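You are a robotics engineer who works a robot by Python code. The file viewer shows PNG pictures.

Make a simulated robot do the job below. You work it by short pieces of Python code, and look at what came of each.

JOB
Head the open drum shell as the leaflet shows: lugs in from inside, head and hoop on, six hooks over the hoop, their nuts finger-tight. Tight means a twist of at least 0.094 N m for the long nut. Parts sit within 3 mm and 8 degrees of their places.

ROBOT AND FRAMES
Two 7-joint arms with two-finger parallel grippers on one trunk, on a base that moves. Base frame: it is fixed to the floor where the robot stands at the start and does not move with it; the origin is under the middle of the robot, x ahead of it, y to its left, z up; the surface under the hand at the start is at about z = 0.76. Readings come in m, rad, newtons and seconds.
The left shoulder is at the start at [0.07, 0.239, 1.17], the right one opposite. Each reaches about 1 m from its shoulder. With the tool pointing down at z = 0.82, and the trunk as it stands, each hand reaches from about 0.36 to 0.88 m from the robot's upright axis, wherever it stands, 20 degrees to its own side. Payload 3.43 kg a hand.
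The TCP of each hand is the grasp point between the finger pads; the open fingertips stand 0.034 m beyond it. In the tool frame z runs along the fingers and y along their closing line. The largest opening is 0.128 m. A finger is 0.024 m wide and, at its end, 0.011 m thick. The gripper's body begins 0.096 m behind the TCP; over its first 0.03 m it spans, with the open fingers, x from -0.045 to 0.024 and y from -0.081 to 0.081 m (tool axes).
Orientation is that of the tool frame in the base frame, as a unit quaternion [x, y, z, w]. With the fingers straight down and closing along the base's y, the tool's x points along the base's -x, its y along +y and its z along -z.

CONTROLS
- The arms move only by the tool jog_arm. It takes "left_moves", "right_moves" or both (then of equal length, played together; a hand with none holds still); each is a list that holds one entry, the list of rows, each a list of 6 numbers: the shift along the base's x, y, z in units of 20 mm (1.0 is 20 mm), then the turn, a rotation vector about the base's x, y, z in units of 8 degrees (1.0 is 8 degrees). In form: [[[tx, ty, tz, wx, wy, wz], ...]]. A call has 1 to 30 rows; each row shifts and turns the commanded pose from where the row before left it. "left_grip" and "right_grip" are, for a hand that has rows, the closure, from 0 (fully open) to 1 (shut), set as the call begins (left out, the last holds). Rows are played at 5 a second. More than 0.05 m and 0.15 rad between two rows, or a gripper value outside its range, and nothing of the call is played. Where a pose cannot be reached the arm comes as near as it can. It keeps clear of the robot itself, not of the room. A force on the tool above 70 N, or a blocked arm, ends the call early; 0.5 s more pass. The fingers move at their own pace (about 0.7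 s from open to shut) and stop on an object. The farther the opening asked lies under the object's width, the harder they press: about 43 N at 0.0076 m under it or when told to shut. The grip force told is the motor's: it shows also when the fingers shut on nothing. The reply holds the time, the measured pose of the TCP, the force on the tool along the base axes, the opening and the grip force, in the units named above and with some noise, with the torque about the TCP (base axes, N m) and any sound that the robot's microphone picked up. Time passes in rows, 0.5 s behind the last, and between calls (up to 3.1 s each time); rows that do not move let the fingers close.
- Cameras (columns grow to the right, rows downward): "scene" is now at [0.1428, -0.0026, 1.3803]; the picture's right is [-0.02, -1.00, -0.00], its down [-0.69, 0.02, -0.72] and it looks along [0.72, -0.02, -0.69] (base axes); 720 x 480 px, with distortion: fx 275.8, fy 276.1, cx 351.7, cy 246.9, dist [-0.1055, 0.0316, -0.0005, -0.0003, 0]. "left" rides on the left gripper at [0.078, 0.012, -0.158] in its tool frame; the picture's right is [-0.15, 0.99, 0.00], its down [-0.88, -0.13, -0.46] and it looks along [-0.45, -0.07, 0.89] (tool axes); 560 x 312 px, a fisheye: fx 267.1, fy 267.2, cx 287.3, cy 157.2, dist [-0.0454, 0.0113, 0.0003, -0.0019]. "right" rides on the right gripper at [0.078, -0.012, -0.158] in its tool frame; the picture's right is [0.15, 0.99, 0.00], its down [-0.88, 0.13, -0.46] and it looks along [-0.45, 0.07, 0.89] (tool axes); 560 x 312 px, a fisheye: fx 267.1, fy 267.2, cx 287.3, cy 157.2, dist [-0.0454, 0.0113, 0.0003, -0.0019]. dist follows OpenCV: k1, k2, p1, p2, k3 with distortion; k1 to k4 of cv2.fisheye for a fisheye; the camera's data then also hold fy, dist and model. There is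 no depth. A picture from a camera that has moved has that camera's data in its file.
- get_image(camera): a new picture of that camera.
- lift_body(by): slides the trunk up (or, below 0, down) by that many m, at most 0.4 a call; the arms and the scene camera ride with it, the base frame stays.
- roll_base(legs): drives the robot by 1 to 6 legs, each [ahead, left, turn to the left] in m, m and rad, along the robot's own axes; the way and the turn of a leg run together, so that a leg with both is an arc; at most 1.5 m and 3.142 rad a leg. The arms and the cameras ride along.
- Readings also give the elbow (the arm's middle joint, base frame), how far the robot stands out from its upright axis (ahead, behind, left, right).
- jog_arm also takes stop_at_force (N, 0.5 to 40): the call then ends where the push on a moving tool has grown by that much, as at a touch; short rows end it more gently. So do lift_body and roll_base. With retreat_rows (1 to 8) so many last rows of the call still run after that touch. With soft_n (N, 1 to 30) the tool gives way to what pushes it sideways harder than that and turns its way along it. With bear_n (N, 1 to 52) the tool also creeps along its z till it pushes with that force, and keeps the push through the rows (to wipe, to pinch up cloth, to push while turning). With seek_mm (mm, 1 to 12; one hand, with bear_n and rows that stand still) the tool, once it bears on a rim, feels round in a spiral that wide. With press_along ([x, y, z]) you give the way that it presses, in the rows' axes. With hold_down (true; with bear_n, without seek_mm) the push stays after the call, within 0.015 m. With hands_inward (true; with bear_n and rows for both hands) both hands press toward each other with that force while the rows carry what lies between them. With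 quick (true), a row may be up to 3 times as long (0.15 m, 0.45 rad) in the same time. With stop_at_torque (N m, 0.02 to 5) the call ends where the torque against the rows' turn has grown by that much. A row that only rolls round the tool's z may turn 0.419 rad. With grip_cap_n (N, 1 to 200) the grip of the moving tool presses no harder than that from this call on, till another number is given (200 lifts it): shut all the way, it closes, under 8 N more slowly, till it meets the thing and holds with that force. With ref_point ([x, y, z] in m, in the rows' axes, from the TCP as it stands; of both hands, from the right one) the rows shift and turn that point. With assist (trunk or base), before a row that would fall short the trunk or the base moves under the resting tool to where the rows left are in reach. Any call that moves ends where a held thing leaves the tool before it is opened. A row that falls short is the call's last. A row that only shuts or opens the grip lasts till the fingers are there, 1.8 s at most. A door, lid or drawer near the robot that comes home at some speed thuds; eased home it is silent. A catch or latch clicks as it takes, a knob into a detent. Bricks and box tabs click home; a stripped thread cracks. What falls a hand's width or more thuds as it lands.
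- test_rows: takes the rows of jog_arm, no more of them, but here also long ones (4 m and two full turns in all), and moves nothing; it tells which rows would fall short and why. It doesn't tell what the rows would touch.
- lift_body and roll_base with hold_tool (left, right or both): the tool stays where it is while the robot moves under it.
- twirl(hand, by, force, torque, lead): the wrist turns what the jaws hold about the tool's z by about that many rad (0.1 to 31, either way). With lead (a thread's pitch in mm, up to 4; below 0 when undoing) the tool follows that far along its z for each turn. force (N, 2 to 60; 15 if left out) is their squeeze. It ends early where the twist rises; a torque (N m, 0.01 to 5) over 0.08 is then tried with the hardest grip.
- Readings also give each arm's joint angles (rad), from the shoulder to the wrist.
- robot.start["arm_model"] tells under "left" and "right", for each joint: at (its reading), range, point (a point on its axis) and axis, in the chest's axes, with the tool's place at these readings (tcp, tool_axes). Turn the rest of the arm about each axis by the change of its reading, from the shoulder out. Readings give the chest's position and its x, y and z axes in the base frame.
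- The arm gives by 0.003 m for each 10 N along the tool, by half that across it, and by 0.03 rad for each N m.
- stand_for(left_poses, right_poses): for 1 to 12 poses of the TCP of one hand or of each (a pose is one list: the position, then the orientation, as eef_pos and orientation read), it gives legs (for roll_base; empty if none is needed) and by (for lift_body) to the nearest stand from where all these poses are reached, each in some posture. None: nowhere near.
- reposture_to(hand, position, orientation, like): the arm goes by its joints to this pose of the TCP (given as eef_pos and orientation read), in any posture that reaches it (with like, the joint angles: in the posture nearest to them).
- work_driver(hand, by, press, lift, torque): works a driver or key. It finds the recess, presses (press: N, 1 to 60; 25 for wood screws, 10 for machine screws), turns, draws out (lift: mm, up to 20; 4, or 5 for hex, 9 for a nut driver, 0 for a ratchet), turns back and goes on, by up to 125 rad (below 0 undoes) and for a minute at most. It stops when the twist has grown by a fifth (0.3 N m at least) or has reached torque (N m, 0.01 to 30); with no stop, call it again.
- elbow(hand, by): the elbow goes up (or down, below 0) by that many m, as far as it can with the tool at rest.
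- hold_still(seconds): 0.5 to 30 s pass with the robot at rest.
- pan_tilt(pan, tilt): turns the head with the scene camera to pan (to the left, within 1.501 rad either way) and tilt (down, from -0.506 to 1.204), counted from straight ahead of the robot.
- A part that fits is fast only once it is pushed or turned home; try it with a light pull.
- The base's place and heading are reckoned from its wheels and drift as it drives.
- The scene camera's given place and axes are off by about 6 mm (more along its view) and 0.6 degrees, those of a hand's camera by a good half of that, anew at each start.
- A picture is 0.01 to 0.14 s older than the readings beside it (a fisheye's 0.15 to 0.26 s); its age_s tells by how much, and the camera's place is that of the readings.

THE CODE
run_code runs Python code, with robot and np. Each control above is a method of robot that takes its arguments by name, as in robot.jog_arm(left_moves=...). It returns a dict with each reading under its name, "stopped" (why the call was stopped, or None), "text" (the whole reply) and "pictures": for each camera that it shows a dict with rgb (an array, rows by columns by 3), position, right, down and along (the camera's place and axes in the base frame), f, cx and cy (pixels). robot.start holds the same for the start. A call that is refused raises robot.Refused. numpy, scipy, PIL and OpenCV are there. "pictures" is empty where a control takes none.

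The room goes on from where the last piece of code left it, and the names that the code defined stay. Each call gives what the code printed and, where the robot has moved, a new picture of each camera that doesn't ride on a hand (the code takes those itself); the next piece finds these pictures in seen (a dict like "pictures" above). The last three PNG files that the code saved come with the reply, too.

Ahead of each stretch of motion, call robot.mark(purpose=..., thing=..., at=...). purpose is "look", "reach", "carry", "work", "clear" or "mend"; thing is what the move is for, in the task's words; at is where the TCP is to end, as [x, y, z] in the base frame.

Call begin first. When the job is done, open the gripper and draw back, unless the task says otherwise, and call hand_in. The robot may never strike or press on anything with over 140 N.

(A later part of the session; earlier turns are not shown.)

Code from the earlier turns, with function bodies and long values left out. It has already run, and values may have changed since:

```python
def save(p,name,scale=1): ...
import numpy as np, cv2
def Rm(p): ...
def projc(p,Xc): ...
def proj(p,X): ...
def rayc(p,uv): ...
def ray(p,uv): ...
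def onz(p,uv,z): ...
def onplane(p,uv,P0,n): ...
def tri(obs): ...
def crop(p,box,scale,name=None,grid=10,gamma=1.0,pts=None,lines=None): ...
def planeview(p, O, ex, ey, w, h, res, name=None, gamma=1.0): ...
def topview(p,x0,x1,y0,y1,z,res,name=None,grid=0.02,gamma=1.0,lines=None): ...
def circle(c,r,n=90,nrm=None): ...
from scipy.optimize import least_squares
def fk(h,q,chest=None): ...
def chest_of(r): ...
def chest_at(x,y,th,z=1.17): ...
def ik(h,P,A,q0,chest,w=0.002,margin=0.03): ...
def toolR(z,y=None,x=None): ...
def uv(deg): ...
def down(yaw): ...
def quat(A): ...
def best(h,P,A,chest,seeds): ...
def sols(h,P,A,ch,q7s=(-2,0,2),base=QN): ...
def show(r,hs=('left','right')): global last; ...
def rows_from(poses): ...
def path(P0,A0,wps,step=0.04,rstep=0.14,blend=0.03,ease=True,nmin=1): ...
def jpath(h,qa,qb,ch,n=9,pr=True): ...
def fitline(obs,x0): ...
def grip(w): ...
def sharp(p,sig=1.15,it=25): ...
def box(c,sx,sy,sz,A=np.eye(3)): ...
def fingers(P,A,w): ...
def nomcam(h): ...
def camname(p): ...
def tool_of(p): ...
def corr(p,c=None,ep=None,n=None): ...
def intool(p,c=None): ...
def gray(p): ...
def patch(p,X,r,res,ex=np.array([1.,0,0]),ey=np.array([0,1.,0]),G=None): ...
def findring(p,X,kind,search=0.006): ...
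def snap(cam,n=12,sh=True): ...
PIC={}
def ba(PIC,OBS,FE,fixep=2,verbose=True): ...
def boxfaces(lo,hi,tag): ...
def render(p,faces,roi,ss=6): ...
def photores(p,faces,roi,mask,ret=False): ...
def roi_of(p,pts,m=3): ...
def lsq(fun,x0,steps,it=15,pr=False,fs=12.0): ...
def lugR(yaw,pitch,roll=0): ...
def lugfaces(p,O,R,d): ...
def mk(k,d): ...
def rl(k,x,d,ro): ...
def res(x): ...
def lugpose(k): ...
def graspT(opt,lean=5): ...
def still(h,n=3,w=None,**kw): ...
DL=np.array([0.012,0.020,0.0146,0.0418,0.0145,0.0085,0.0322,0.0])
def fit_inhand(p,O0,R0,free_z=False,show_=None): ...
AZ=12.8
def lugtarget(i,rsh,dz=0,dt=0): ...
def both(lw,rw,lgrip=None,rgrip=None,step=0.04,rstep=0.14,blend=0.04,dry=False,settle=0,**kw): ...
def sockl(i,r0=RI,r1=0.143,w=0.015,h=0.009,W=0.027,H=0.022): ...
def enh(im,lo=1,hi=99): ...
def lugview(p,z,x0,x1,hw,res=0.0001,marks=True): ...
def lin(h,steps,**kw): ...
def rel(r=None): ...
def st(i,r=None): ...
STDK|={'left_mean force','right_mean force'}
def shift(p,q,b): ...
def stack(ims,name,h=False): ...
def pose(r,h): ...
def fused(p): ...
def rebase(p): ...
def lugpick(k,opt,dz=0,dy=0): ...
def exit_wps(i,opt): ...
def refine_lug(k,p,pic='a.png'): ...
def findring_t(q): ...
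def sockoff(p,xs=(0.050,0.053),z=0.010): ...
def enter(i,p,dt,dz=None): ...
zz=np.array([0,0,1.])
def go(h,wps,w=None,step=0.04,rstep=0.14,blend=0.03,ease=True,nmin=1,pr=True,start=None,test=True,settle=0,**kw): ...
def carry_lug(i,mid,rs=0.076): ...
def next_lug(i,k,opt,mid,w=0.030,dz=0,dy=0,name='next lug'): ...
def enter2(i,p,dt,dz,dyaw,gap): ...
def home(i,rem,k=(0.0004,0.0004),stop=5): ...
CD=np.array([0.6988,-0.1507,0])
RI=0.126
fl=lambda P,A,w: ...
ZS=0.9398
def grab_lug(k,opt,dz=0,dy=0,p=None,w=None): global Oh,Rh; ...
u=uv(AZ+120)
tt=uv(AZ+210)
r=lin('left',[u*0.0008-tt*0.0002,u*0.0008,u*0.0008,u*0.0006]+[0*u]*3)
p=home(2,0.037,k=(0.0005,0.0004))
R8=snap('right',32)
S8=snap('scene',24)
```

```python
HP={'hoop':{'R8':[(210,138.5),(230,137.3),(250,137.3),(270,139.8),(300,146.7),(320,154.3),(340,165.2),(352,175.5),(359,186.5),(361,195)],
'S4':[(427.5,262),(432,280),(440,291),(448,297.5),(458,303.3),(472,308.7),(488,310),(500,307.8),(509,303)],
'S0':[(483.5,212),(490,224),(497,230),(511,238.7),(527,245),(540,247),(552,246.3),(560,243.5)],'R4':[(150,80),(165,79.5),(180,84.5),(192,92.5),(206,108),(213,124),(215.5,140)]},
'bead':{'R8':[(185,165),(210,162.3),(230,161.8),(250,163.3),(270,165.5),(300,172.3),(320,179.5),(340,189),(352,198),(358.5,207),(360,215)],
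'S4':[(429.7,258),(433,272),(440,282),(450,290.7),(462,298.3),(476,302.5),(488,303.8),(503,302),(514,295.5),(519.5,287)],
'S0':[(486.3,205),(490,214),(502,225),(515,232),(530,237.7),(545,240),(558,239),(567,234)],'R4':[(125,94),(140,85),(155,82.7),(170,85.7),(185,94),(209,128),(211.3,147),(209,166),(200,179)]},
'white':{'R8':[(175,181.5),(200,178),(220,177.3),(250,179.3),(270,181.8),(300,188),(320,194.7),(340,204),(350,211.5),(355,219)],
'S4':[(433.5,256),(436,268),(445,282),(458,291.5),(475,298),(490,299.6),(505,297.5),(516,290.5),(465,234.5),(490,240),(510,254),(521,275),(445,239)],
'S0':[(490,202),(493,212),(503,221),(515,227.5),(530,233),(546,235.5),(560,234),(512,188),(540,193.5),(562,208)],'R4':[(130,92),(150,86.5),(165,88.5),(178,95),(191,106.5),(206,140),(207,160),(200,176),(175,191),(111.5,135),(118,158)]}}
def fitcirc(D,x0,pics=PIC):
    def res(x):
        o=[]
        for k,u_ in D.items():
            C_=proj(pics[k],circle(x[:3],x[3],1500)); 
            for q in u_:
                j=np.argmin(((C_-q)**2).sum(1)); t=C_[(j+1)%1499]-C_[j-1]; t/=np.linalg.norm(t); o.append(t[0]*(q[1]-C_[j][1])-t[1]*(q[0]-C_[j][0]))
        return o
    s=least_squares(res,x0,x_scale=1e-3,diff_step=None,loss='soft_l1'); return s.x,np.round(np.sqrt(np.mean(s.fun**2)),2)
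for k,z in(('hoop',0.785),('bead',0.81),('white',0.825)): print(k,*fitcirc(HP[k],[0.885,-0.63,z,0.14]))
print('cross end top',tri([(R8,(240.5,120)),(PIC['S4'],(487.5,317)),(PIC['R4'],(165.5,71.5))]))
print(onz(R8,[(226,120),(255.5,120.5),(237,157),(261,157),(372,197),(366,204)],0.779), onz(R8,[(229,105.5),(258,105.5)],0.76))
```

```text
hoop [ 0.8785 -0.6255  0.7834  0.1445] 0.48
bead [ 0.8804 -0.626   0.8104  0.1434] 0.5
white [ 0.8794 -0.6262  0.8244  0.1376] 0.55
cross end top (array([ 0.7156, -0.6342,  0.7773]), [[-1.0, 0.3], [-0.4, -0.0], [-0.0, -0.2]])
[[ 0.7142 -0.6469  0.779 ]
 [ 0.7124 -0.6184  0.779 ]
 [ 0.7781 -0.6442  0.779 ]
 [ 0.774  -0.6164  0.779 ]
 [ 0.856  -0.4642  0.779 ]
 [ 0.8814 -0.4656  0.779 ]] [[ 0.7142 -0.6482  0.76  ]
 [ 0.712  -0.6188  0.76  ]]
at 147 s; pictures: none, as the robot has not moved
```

```python
print('chair top',tri([(PIC['S4'],(545,252)),(PIC['S0'],(583,199))]),'foot',onz(PIC['S4'],[(498,445),(602,445)],0),'base',onz(PIC['S4'],[(312,478),(325,466),(385,466),(399,478)],0.3))
robot.mark(purpose='clear',thing='last lug',at=[0.70,-0.15,1.11])
r=still('left',1,w=0.030)
lw=exit_wps(2,1)+[([0.70,-0.15,1.11],down(-87))]
P0,A0=pose(last,'right')
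rw=[(P0+[0,0,0.06],None),([0.80,-0.585,0.96],down(-87))]
robot.mark(purpose='reach',thing='head',at=[0.871,-0.469,0.838])
r=both(lw,rw,rgrip=0.07,blend=0.02,settle=1)
L10=snap('left'); R10=snap('right'); S10=snap('scene')
def luglines(p,idx=range(6),c=None,tags=('s+z','h+z','eye')):
    c=CD if c is None else c
    return [np.r_[f[1],f[1][:1]] for i in idx for f in lugfaces(p,c+RI*uv(AZ+60*i)+[0,0,ZS],lugR(np.radians(AZ+60*i),0),DL) if f[0] in tags]
crop(L10,(100,0,480,230),4,'a.png',grid=20,gamma=0.7,lines=luglines(L10))
crop(S10,(230,205,400,375),7,'b.png',gamma=0.7,lines=luglines(S10,tags=('h+z','eye')))
crop(R10,(0,0,560,312),2.6,'c.png',grid=20)
```

```text
chair top (array([ 0.9473, -0.8827,  0.8257]), [[0.2, 0.3], [-0.2, -0.2]]) foot [[ 0.537  -0.9217  0.    ]
 [ 0.5583 -1.4047  0.    ]] base [[ 0.3495 -0.1368  0.3   ]
 [ 0.3868 -0.1757  0.3   ]
 [ 0.4016 -0.3806  0.3   ]
 [ 0.3704 -0.4275  0.3   ]]
t=147.9 stop=None
 left P=[ 0.6254 -0.0707  0.97  ] z=[-0.047  0.057 -0.997] x=[-0.684  0.726  0.074] F=[-1.0, 0.6, 0.0] T=[0.02, 0.03, 0.02] w=0.0296 gf=0.0 q=[1.48, 0.677, -1.574, 2.051, 1.504, -1.618, 0.459] elb=[0.5025, 0.2273, 1.2148]
t=152.0 stop=None
 left P=[ 0.6995 -0.1538  1.1096] z=[-0.     0.003 -1.   ] x=[-0.054  0.999  0.003] F=[0.7, -0.4, -0.3] T=[-0.04, 0.03, -0.02] w=0.0296 gf=0.0 q=[1.658, 0.456, -1.415, 1.778, 1.682, -1.745, -0.279] elb=[0.5546, 0.1524, 1.2852]
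 right P=[ 0.8022 -0.5862  0.9605] z=[ 0.001 -0.001 -1.   ] x=[-0.054  0.999 -0.001] F=[0.3, 0.4, 0.1] T=[-0.01, -0.01, 0.0] w=0.0698 gf=0.0 q=[1.401, 0.895, -1.438, 1.625, -1.681, 1.576, -0.801] elb=[0.5426, -0.8084, 1.2029]
at 152 s; pictures: scene, a.png, b.png, c.png
```

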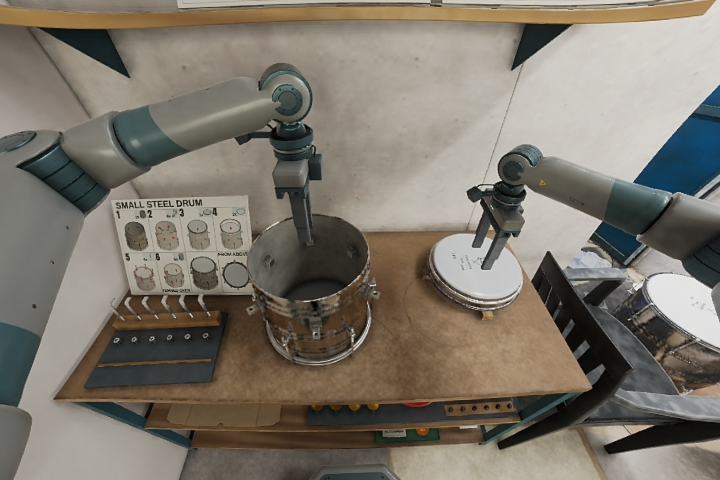

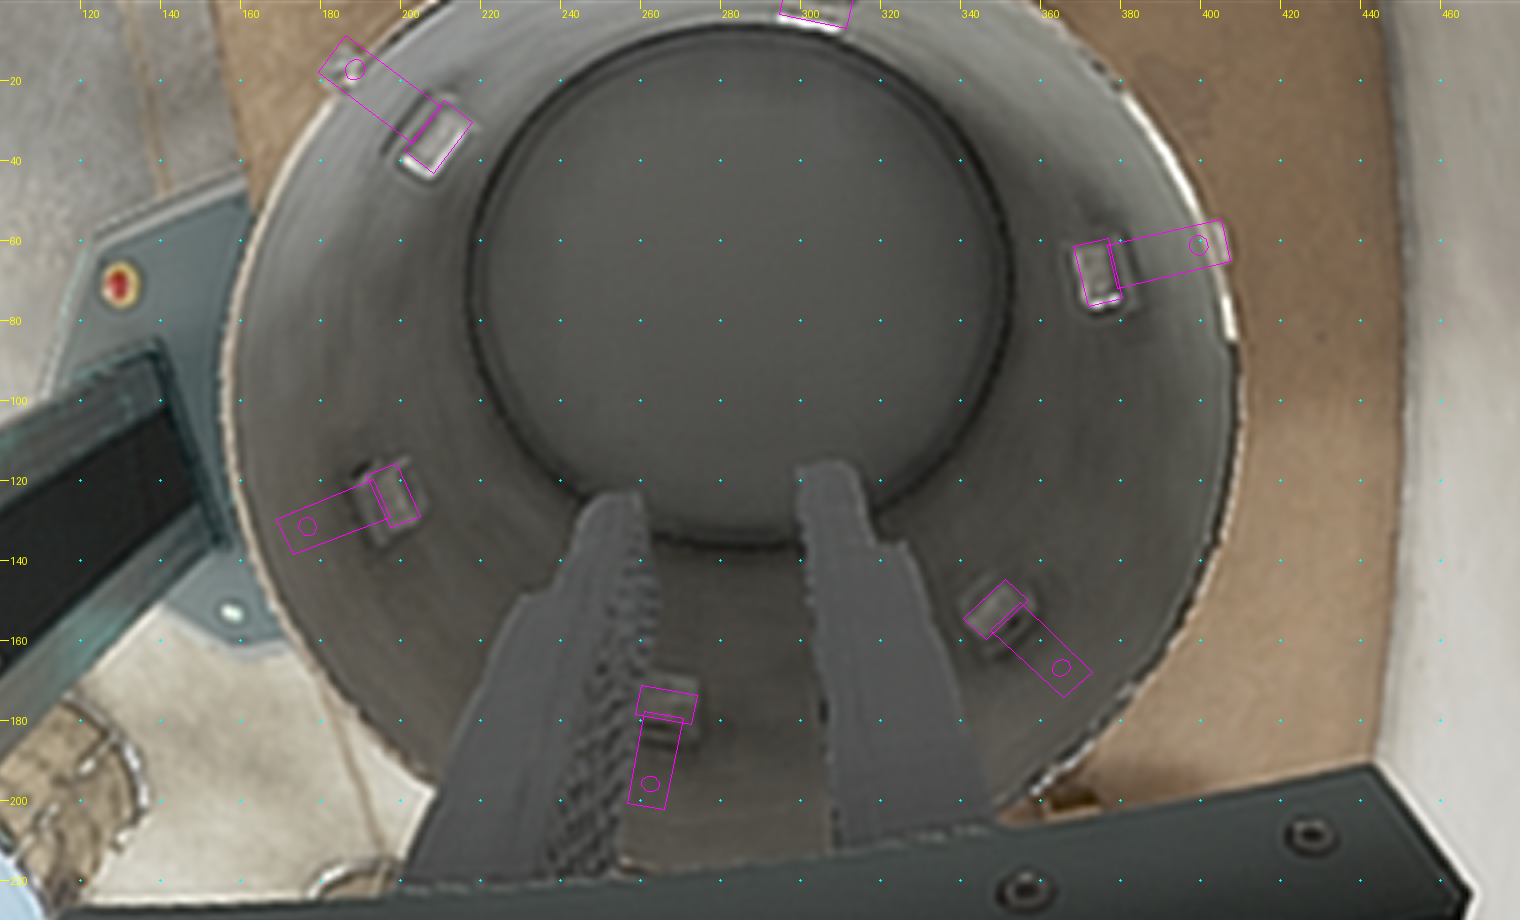

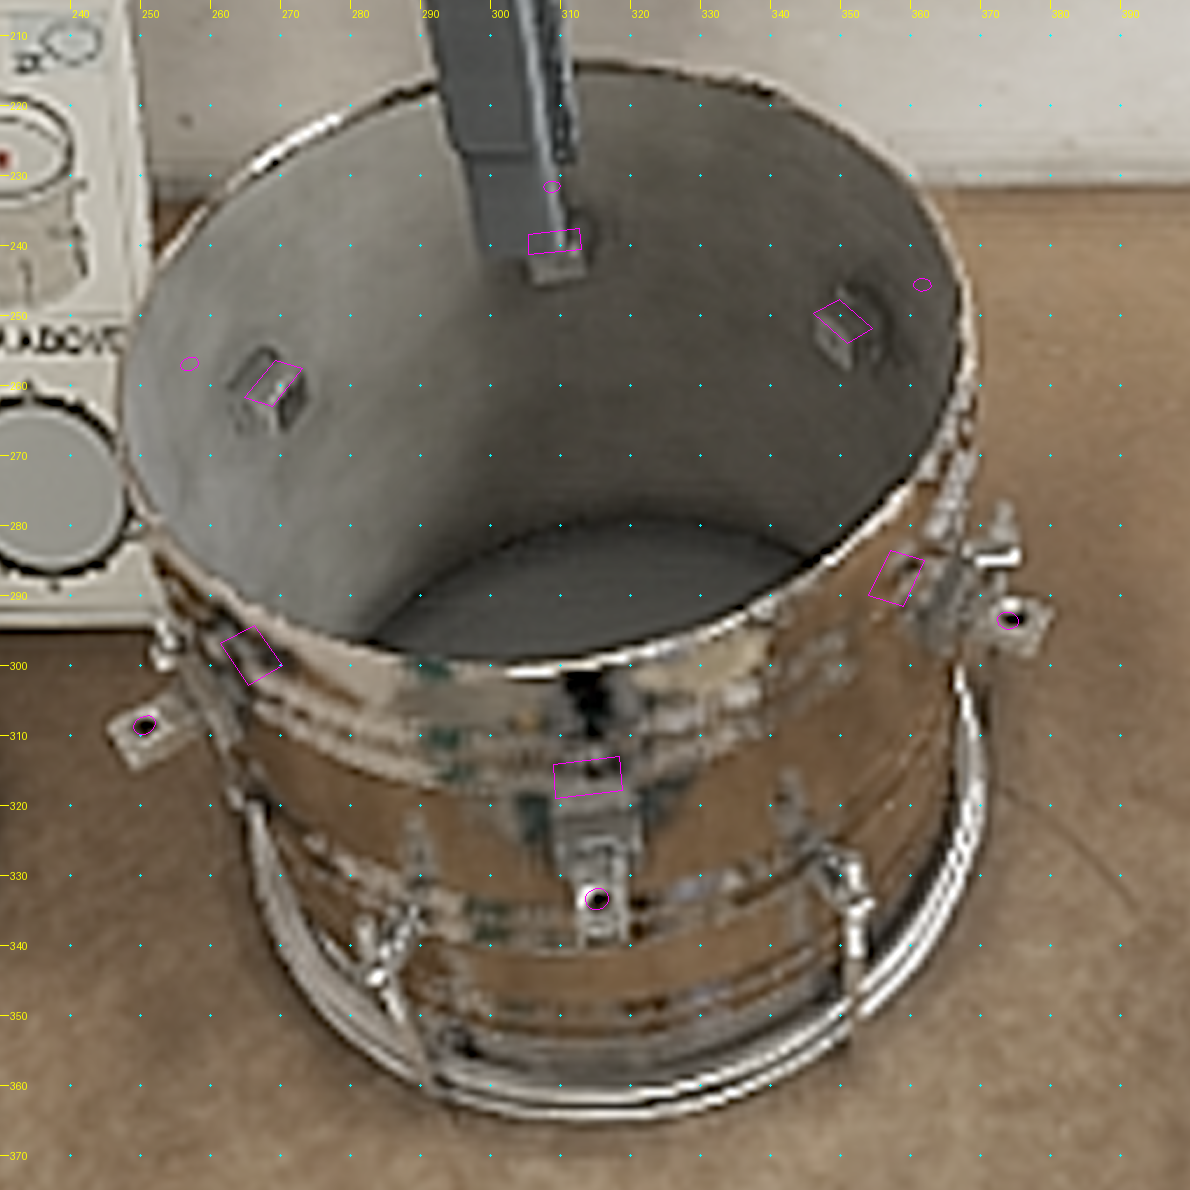

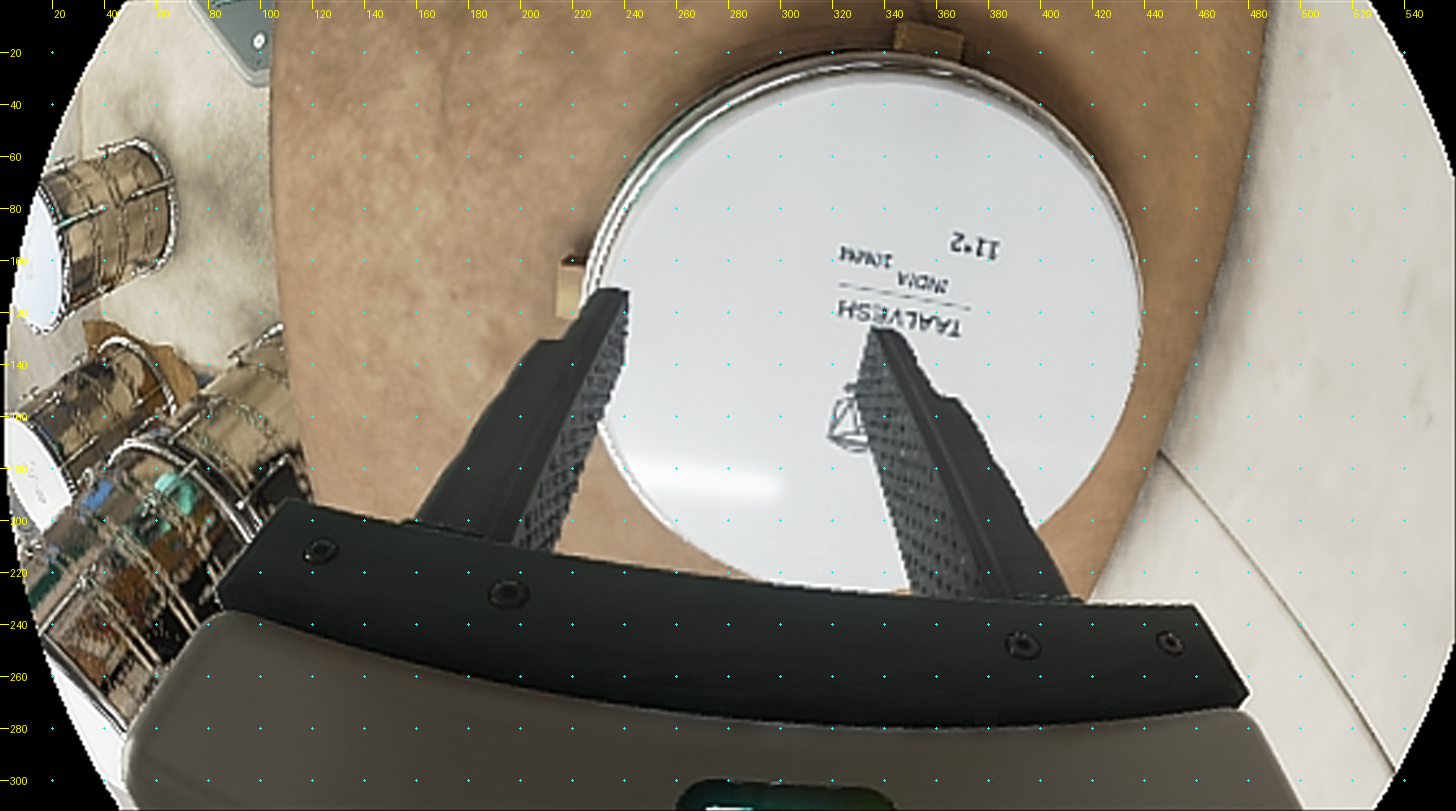

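```python
print(onz(R10,[(67,80),(62,58),(62,103),(70,145),(100,128)],0.02), onz(R10,[(98,32),(80,15)],0.25))
topview(R10,-0.5,0.7,-1.5,-0.3,0.0,0.0012,'a.png',grid=0.1)
```

```text
[[-0.3735 -0.8476  0.02  ]
 [-0.4199 -0.7227  0.02  ]
 [-0.4343 -0.9884  0.02  ]
 [-0.4041 -1.2551  0.02  ]
 [-0.1155 -1.0991  0.02  ]] [[ 0.0619 -0.5703  0.25  ]
 [-0.0583 -0.4947  0.25  ]]
at 152 s; pictures: a.png
```

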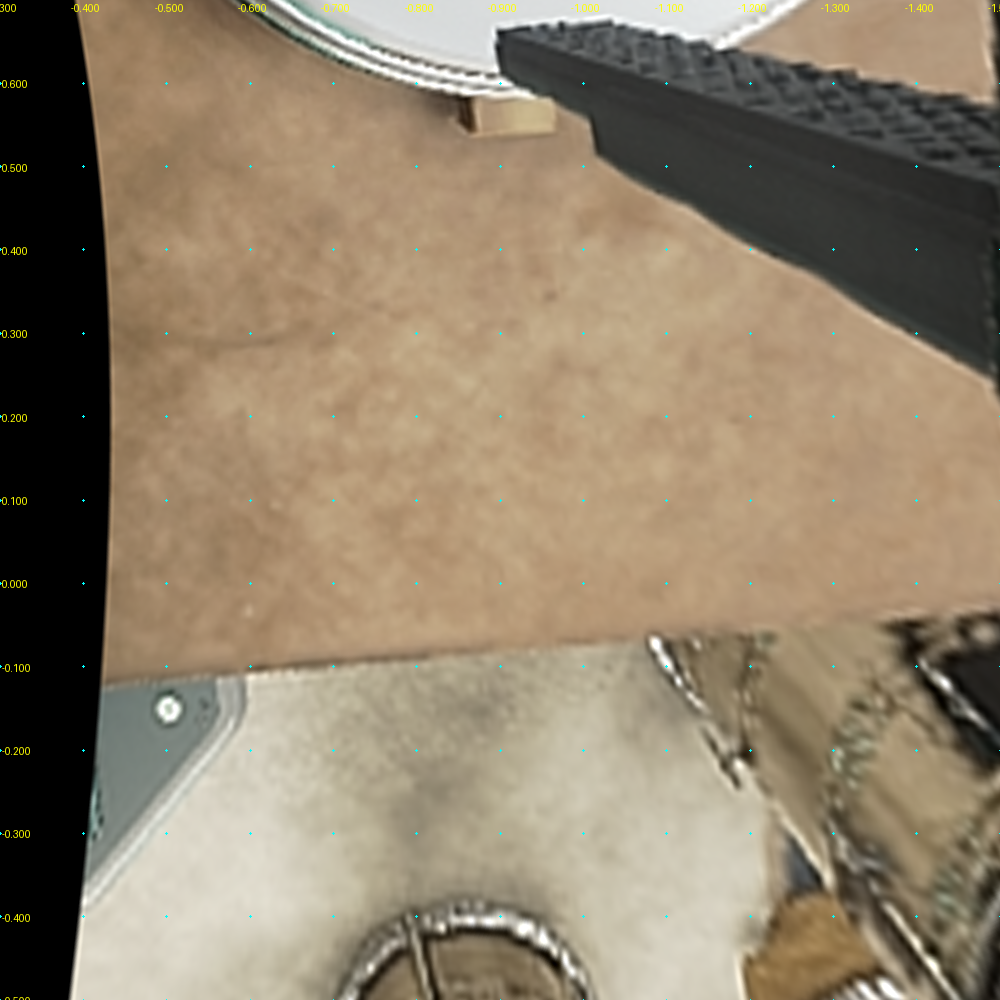

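```python
print(onz(PIC['L0'],[(52,45),(45,25)],0.02),onz(L10,[(135,195)],0.02))
r=robot.roll_base(legs=[[-0.003,-0.2,0.0]]); show(r); print(r['robot x, y, heading'],r['chest position'],r['chest axes'])
L11=snap('left'); R11=snap('right'); S11=snap('scene')
HC=np.array([0.8798,-0.626,0])
hl=lambda c,dz=0:[circle(c+[0,0,0.8104+dz],0.1434),circle(c+[0,0,0.8244+dz],0.1376)]
crop(R11,(150,0,500,230),4.5,'a.png',grid=20,lines=hl(HC))
crop(L11,(100,0,500,230),4,'b.png',grid=20,lines=hl(HC)+[circle(CD+[0,0,1.0204],0.1325)])
crop(S11,(140,200,480,380),4.7,'c.png',grid=20,lines=hl(HC)+[circle(CD+[0,0,1.0204],0.1325)]+luglines(S11,tags=('eye',)))
```

```text
[[ 0.0863 -1.0601  0.02  ]
 [-0.0843 -1.109   0.02  ]] [[-0.3759 -0.8889  0.02  ]]
t=154.4 stop=None
 left P=[ 0.7157 -0.3434  1.1097] z=[-0.     0.003 -1.   ] x=[-0.054  0.999  0.003] F=[0.0, 0.0, 0.1] T=[-0.01, 0.03, 0.04] w=0.0296 gf=0.0 q=[1.658, 0.456, -1.415, 1.778, 1.682, -1.745, -0.279] elb=[0.5719, -0.0432, 1.2849]
 right P=[ 0.8179 -0.7783  0.9596] z=[ 0.    -0.003 -1.   ] x=[-0.052  0.999 -0.003] F=[0.5, -0.3, -0.5] T=[0.0, -0.04, -0.01] w=0.0698 gf=0.1 q=[1.401, 0.897, -1.438, 1.625, -1.681, 1.576, -0.803] elb=[0.561, -1.0028, 1.2013]
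[0.1474, -0.4854, 0.102] [0.1525, -0.4867, 1.2445] [[0.995, 0.1003, -0.0045], [-0.1003, 0.995, 0.0005], [0.0046, 0.0, 1.0]]
at 154 s; pictures: scene, a.png, b.png, c.png
```

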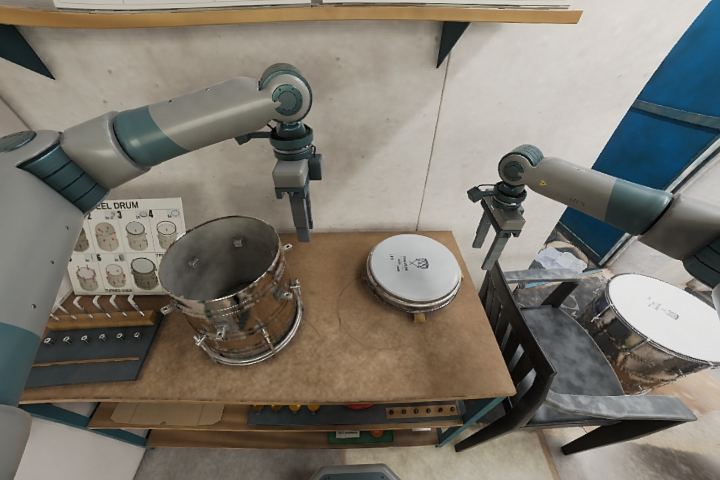

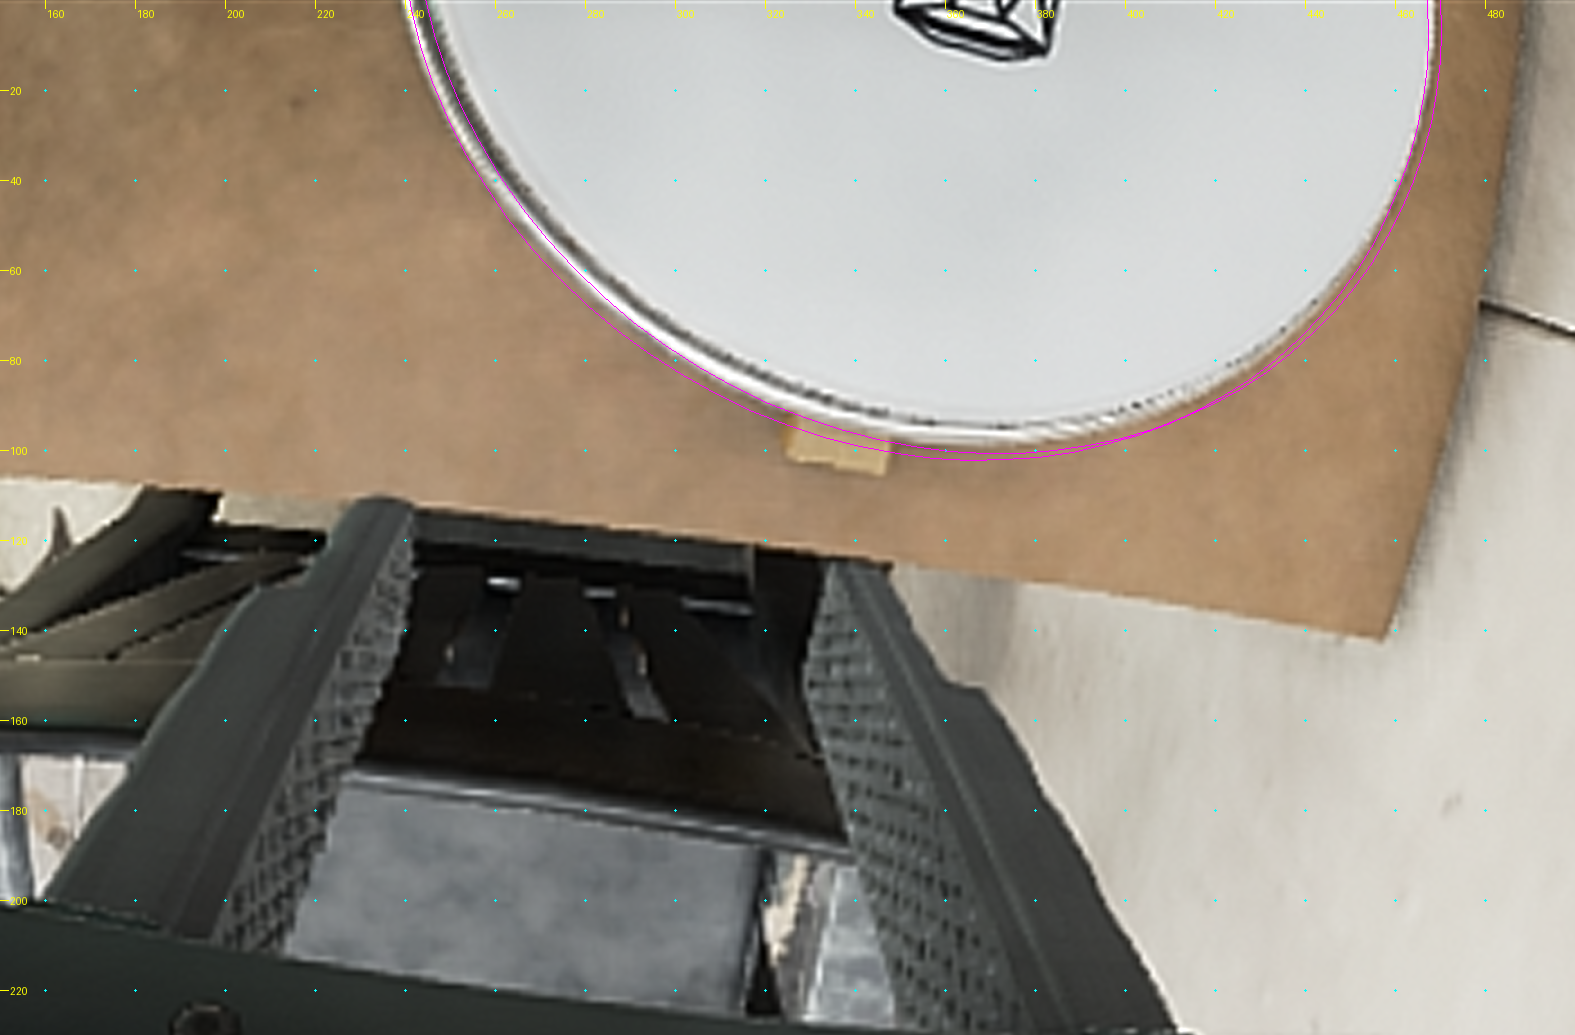

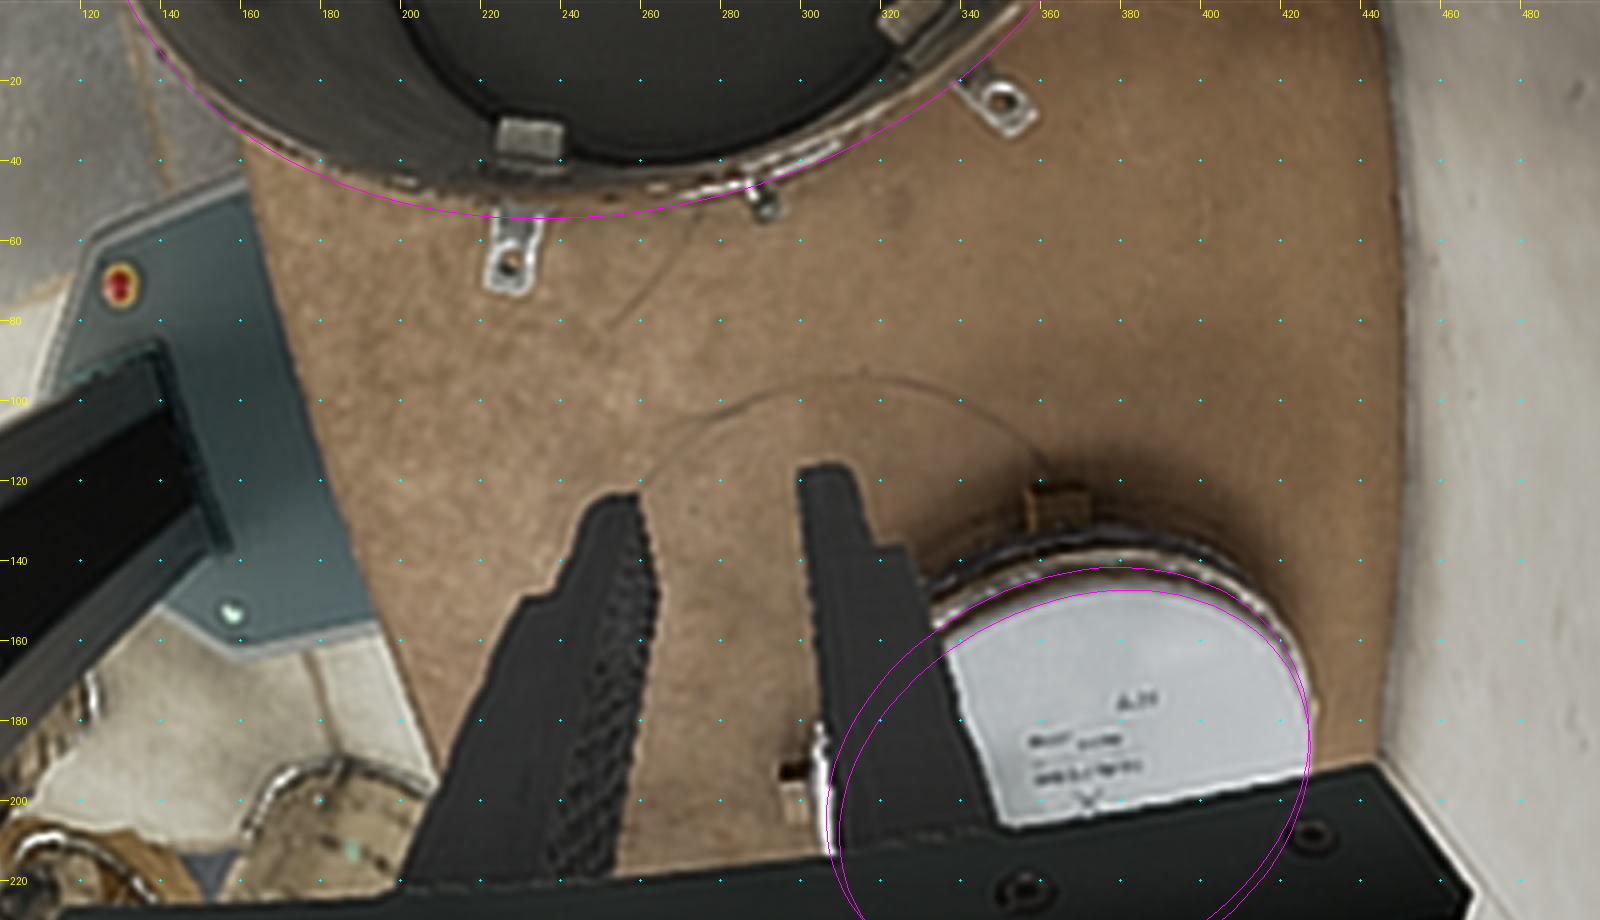

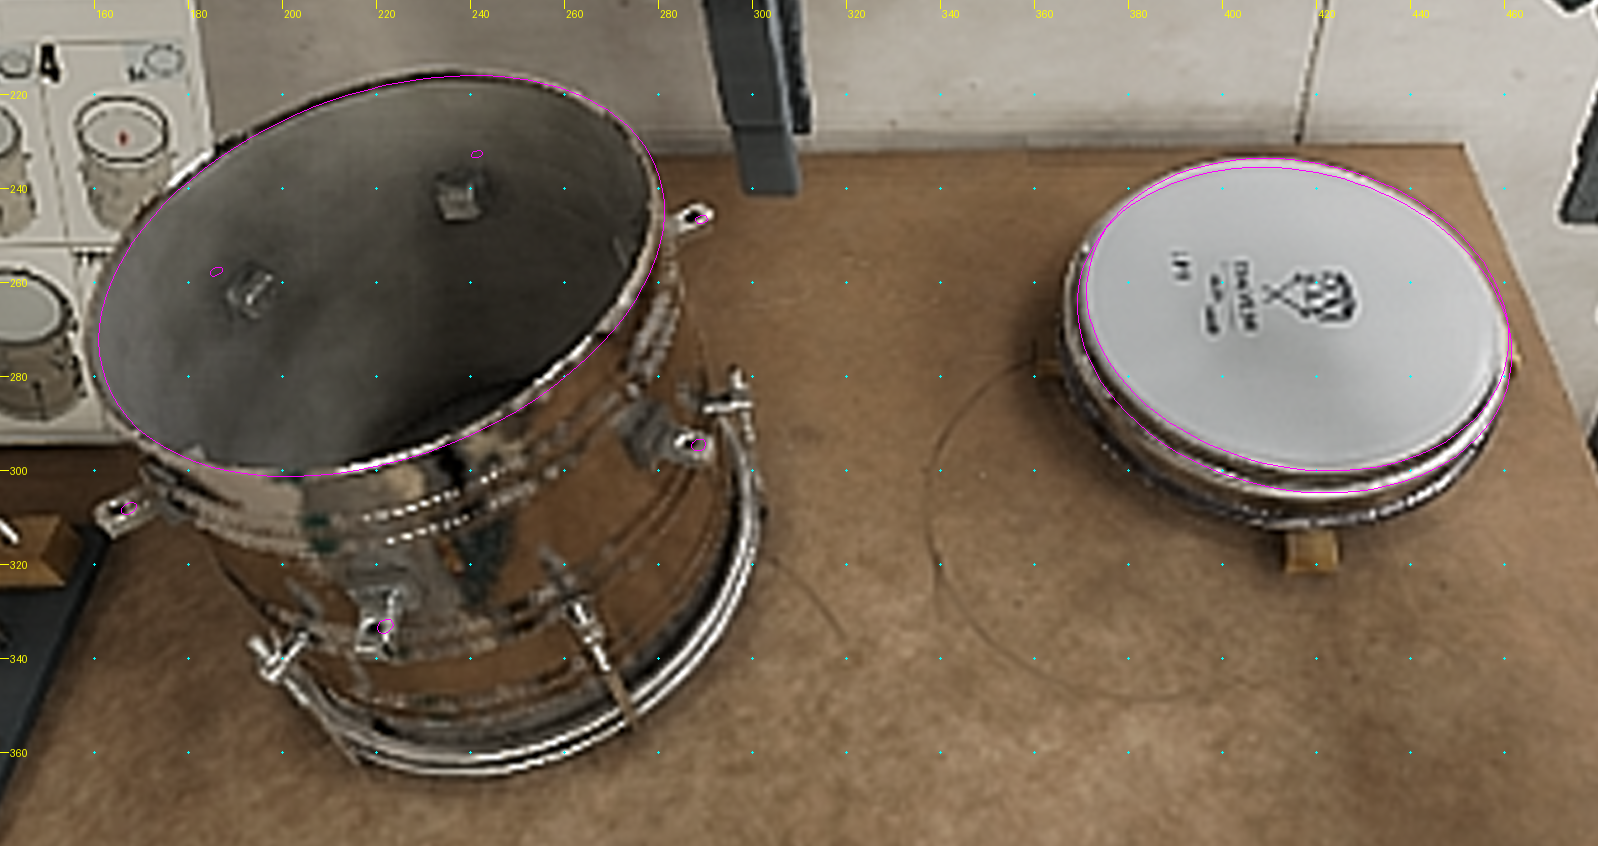

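```python
RE=0.1582; ZE=0.9425
def fit_drum(obs,x0=None,pr=True,fixaz=False):
    """obs: list of (picture, lug index, uv of the eye, sigma px)"""
    def res(x):
        o=[]
        for p,i,u_,s in obs: o+=list((proj(p,np.array([x[0],x[1],ZE])+RE*uv(x[2]+60*i))[0]-np.array(u_))/s)
        return o+[(x[2]-AZ)/(0.3 if fixaz else 5)]
    s=least_squares(res,[CD[0],CD[1],AZ] if x0 is None else x0,x_scale=[1e-3,1e-3,0.3])
    if pr: print(s.x,np.round(s.fun,1))
    return s.x
fit_drum([(S10,2,(250.7,308.6),1),(S10,3,(315.5,333.3),1),(S10,4,(374.8,293.3),1)])
fit_drum([(S11,2,(166.5,308),1),(S11,3,(220.3,334),1),(S11,4,(287,294),1),(S11,5,(288,245.7),1)])
x=fit_drum([(L11,4,(227.5,65.7),1),(L11,5,(350.7,25.7),1)],fixaz=True)
def fitcirc2(D,z,r,x0):
    def res(x):
        o=[]
        for p,u_ in D:
            X=onz(p,u_,z); o+=list((np.hypot(X[:,0]-x[0],X[:,1]-x[1])-r)*1000)
        return o
    s=least_squares(res,x0,x_scale=1e-3); return s.x,np.round(s.fun,1)
print(fitcirc2([(R11,[(248.5,0),(262,36),(300,74.5),(340,91.5),(370,94.5),(410,88.5),(440,68),(462,38)])],0.8244,0.1376,HC[:2]))
print(fitcirc2([(L11,[(337,160),(360,150),(383,146.8),(405,151),(422,164)])],0.8244,0.1376,HC[:2]))
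print(fitcirc2([(R10,[(250,75),(290,41),(335,30.5),(380,39),(415,63),(434,100),(432,160),(415,185),(250,195),(280,218)])],0.8244,0.1376,HC[:2]))
```

```text
[ 0.6992 -0.1513 12.8763] [ 0.3 -0.1  0.2  0.  -0.5  0.2  0. ]
[ 0.6989 -0.1471 12.9853] [-0.4  0.2  0.3 -1.   0.2  0.4 -0.2  0.8  0. ]
[ 0.6981 -0.1465 12.8894] [ 0.5 -0.7 -0.6  0.7  0.3]
(array([ 0.8772, -0.6193]), array([-3.5,  0.1,  1.8,  1.1, -0.4,  0.3, -2.1, -0.8]))
(array([ 0.8795, -0.6227]), array([ 2.2, -0.9, -1.7, -0.5,  1.8]))
(array([ 0.8791, -0.6288]), array([-2.6, -0.7, -1.1, -1.4, -0.3, -1.8,  0.2, -4.7, -2.6, -2.8]))
at 154 s; pictures: none, as the robot has not moved
```

```python
CD=np.array([0.6984,-0.1467,0]); HC=np.array([0.8785,-0.6215,0]); PH=93
def pair(c,d,z): return (c+d*uv(PH)+[0,0,z],down(PH+180)),(c-d*uv(PH)+[0,0,z],down(PH+180))
l,rr=pair(HC,0.1625,0.875)
robot.mark(purpose='reach',thing='head',at=pair(HC,0.156,0.8365)[0][0].tolist())
r=both([([0.83,-0.43,1.02],None),l],[(rr[0]+[0,0,0.04],None),rr],lgrip=0.07,settle=2,step=0.035)
L12=rebase(snap('left')); R12=rebase(snap('right')); S12=snap('scene')
crop(L12,(130,40,450,230),5,'a.png',grid=10,lines=hl(HC))
crop(R12,(130,0,450,200),5,'b.png',grid=10,lines=hl(HC))
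```

```text
t=157.1 stop=None
 left P=[ 0.8711 -0.46    0.8742] z=[-0.003  0.006 -1.   ] x=[-0.051  0.999  0.006] F=[-0.3, -0.1, 0.7] T=[0.02, 0.0, 0.05] w=0.0700 gf=0.1 q=[1.36, -0.017, -1.555, 0.892, 1.389, -1.456, -0.7] elb=[0.6138, -0.2391, 1.1562]
 right P=[ 0.8872 -0.7832  0.8761] z=[-0.001 -0.001 -1.   ] x=[-0.052  0.999 -0.001] F=[-0.1, 0.8, 0.0] T=[0.0, 0.01, -0.01] w=0.0698 gf=0.0 q=[1.307, 0.747, -1.463, 1.271, -1.74, 1.445, -0.998] elb=[0.5922, -0.9507, 1.1627]
at 157 s; pictures: scene, a.png, b.png
```

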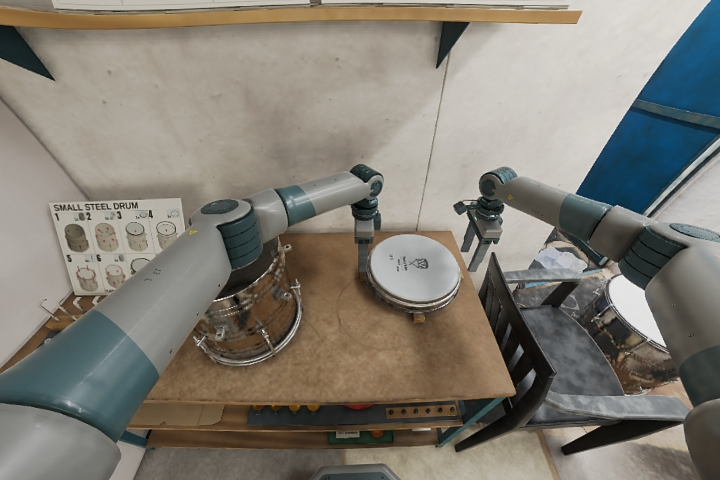

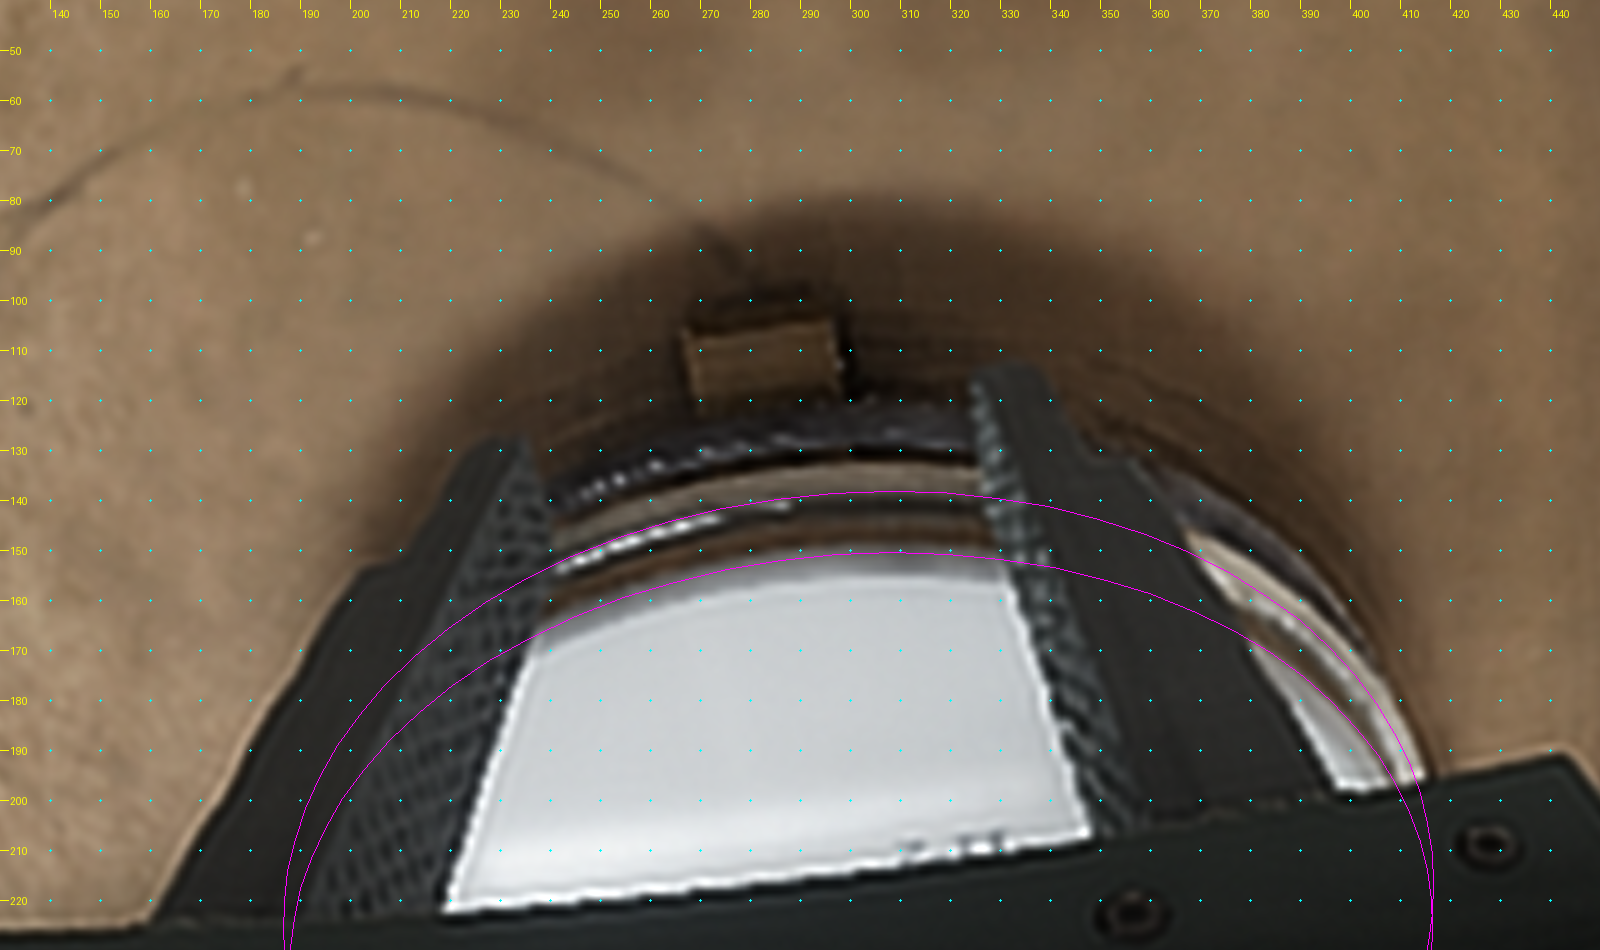

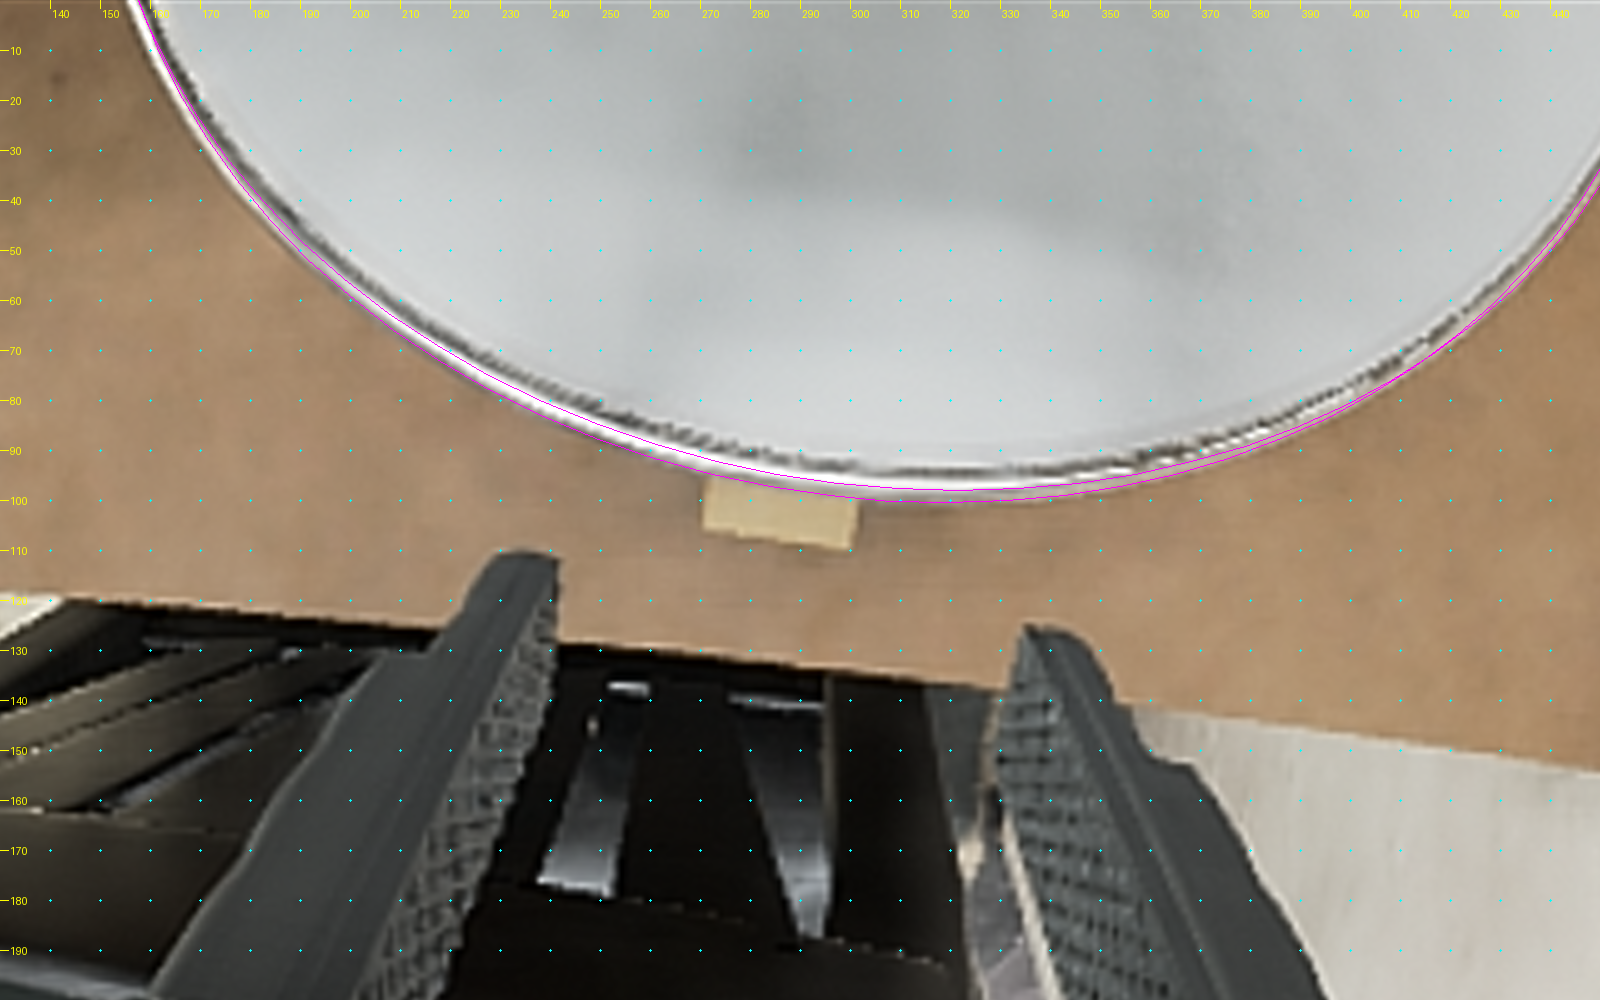

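```python
HC=np.array([0.8783,-0.6208,0])
l1,r1=pair(HC,0.162,0.8375); l2,r2=pair(HC,0.1575,0.8365)
r=both([l1,l2],[r1,r2],step=0.02,blend=0.003)
def mid(): return (pose(last,'left')[0]+pose(last,'right')[0])/2
def refp(): return (mid()-pose(last,'right')[0]).tolist()
def two(steps,n=10,**kw):
    rows=[[float(v) for v in np.r_[np.array(s[:3])/0.02,(np.array(s[3:])/8 if len(s)>3 else np.zeros(3))]] for s in steps]
    r=robot.jog_arm(left_moves=[rows],right_moves=[rows],hands_inward=True,bear_n=n,ref_point=refp(),**kw); show(r)
    print('mid',mid(),'half span %.4f'%(np.linalg.norm(pose(r,'left')[0]-pose(r,'right')[0])/2),{k:r[k] for k in r if k not in STDK or 'mean' in k}); return r
robot.mark(purpose='carry',thing='head onto the shell',at=pair(CD,0.156,1.031)[0][0].tolist())
r=two([[0,0,0]]*3)
L13=snap('left'); R13=snap('right')
stack([crop(L13,(180,80,400,200),6),crop(R13,(180,60,400,180),6)],'a.png')
```

```text
t=158.8 stop=None
 left P=[ 0.8693 -0.4644  0.8358] z=[-0.003 -0.003 -1.   ] x=[-0.054  0.999 -0.003] F=[-0.4, 0.6, -1.1] T=[-0.03, 0.01, -0.01] w=0.0700 gf=0.1 q=[1.323, -0.042, -1.59, 0.834, 1.393, -1.393, -0.726] elb=[0.6112, -0.2498, 1.1358]
 right P=[ 0.8873 -0.7799  0.8357] z=[ 0.001 -0.001 -1.   ] x=[-0.052  0.999 -0.001] F=[0.7, -0.1, -0.2] T=[0.01, 0.0, -0.02] w=0.0698 gf=0.2 q=[1.258, 0.719, -1.471, 1.225, -1.761, 1.389, -1.011] elb=[0.5942, -0.9395, 1.1408]
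t=160.0 stop=None
 left P=[ 0.8709 -0.4674  0.8369] z=[-0.003  0.011 -1.   ] x=[-0.049  0.999  0.011] F=[-1.7, 13.8, 2.2] T=[0.31, 0.09, -0.26] w=0.0698 gf=0.3 q=[1.325, -0.063, -1.592, 0.803, 1.388, -1.405, -0.738] elb=[0.6122, -0.2607, 1.1401]
 right P=[ 0.8859 -0.7733  0.8359] z=[-0.001 -0.016 -1.   ] x=[-0.055  0.998 -0.016] F=[1.2, -14.9, 0.8] T=[-0.25, 0.03, 0.29] w=0.0699 gf=0.2 q=[1.262, 0.709, -1.477, 1.229, -1.773, 1.4, -0.997] elb=[0.5936, -0.9372, 1.1454]
mid [ 0.8784 -0.6203  0.8364] half span 0.1531 {'left_mean force': [-0.63, 7.56, 1.13], 'right_mean force': [0.33, -7.38, 0.22]}
at 160 s; pictures: scene, a.png
```

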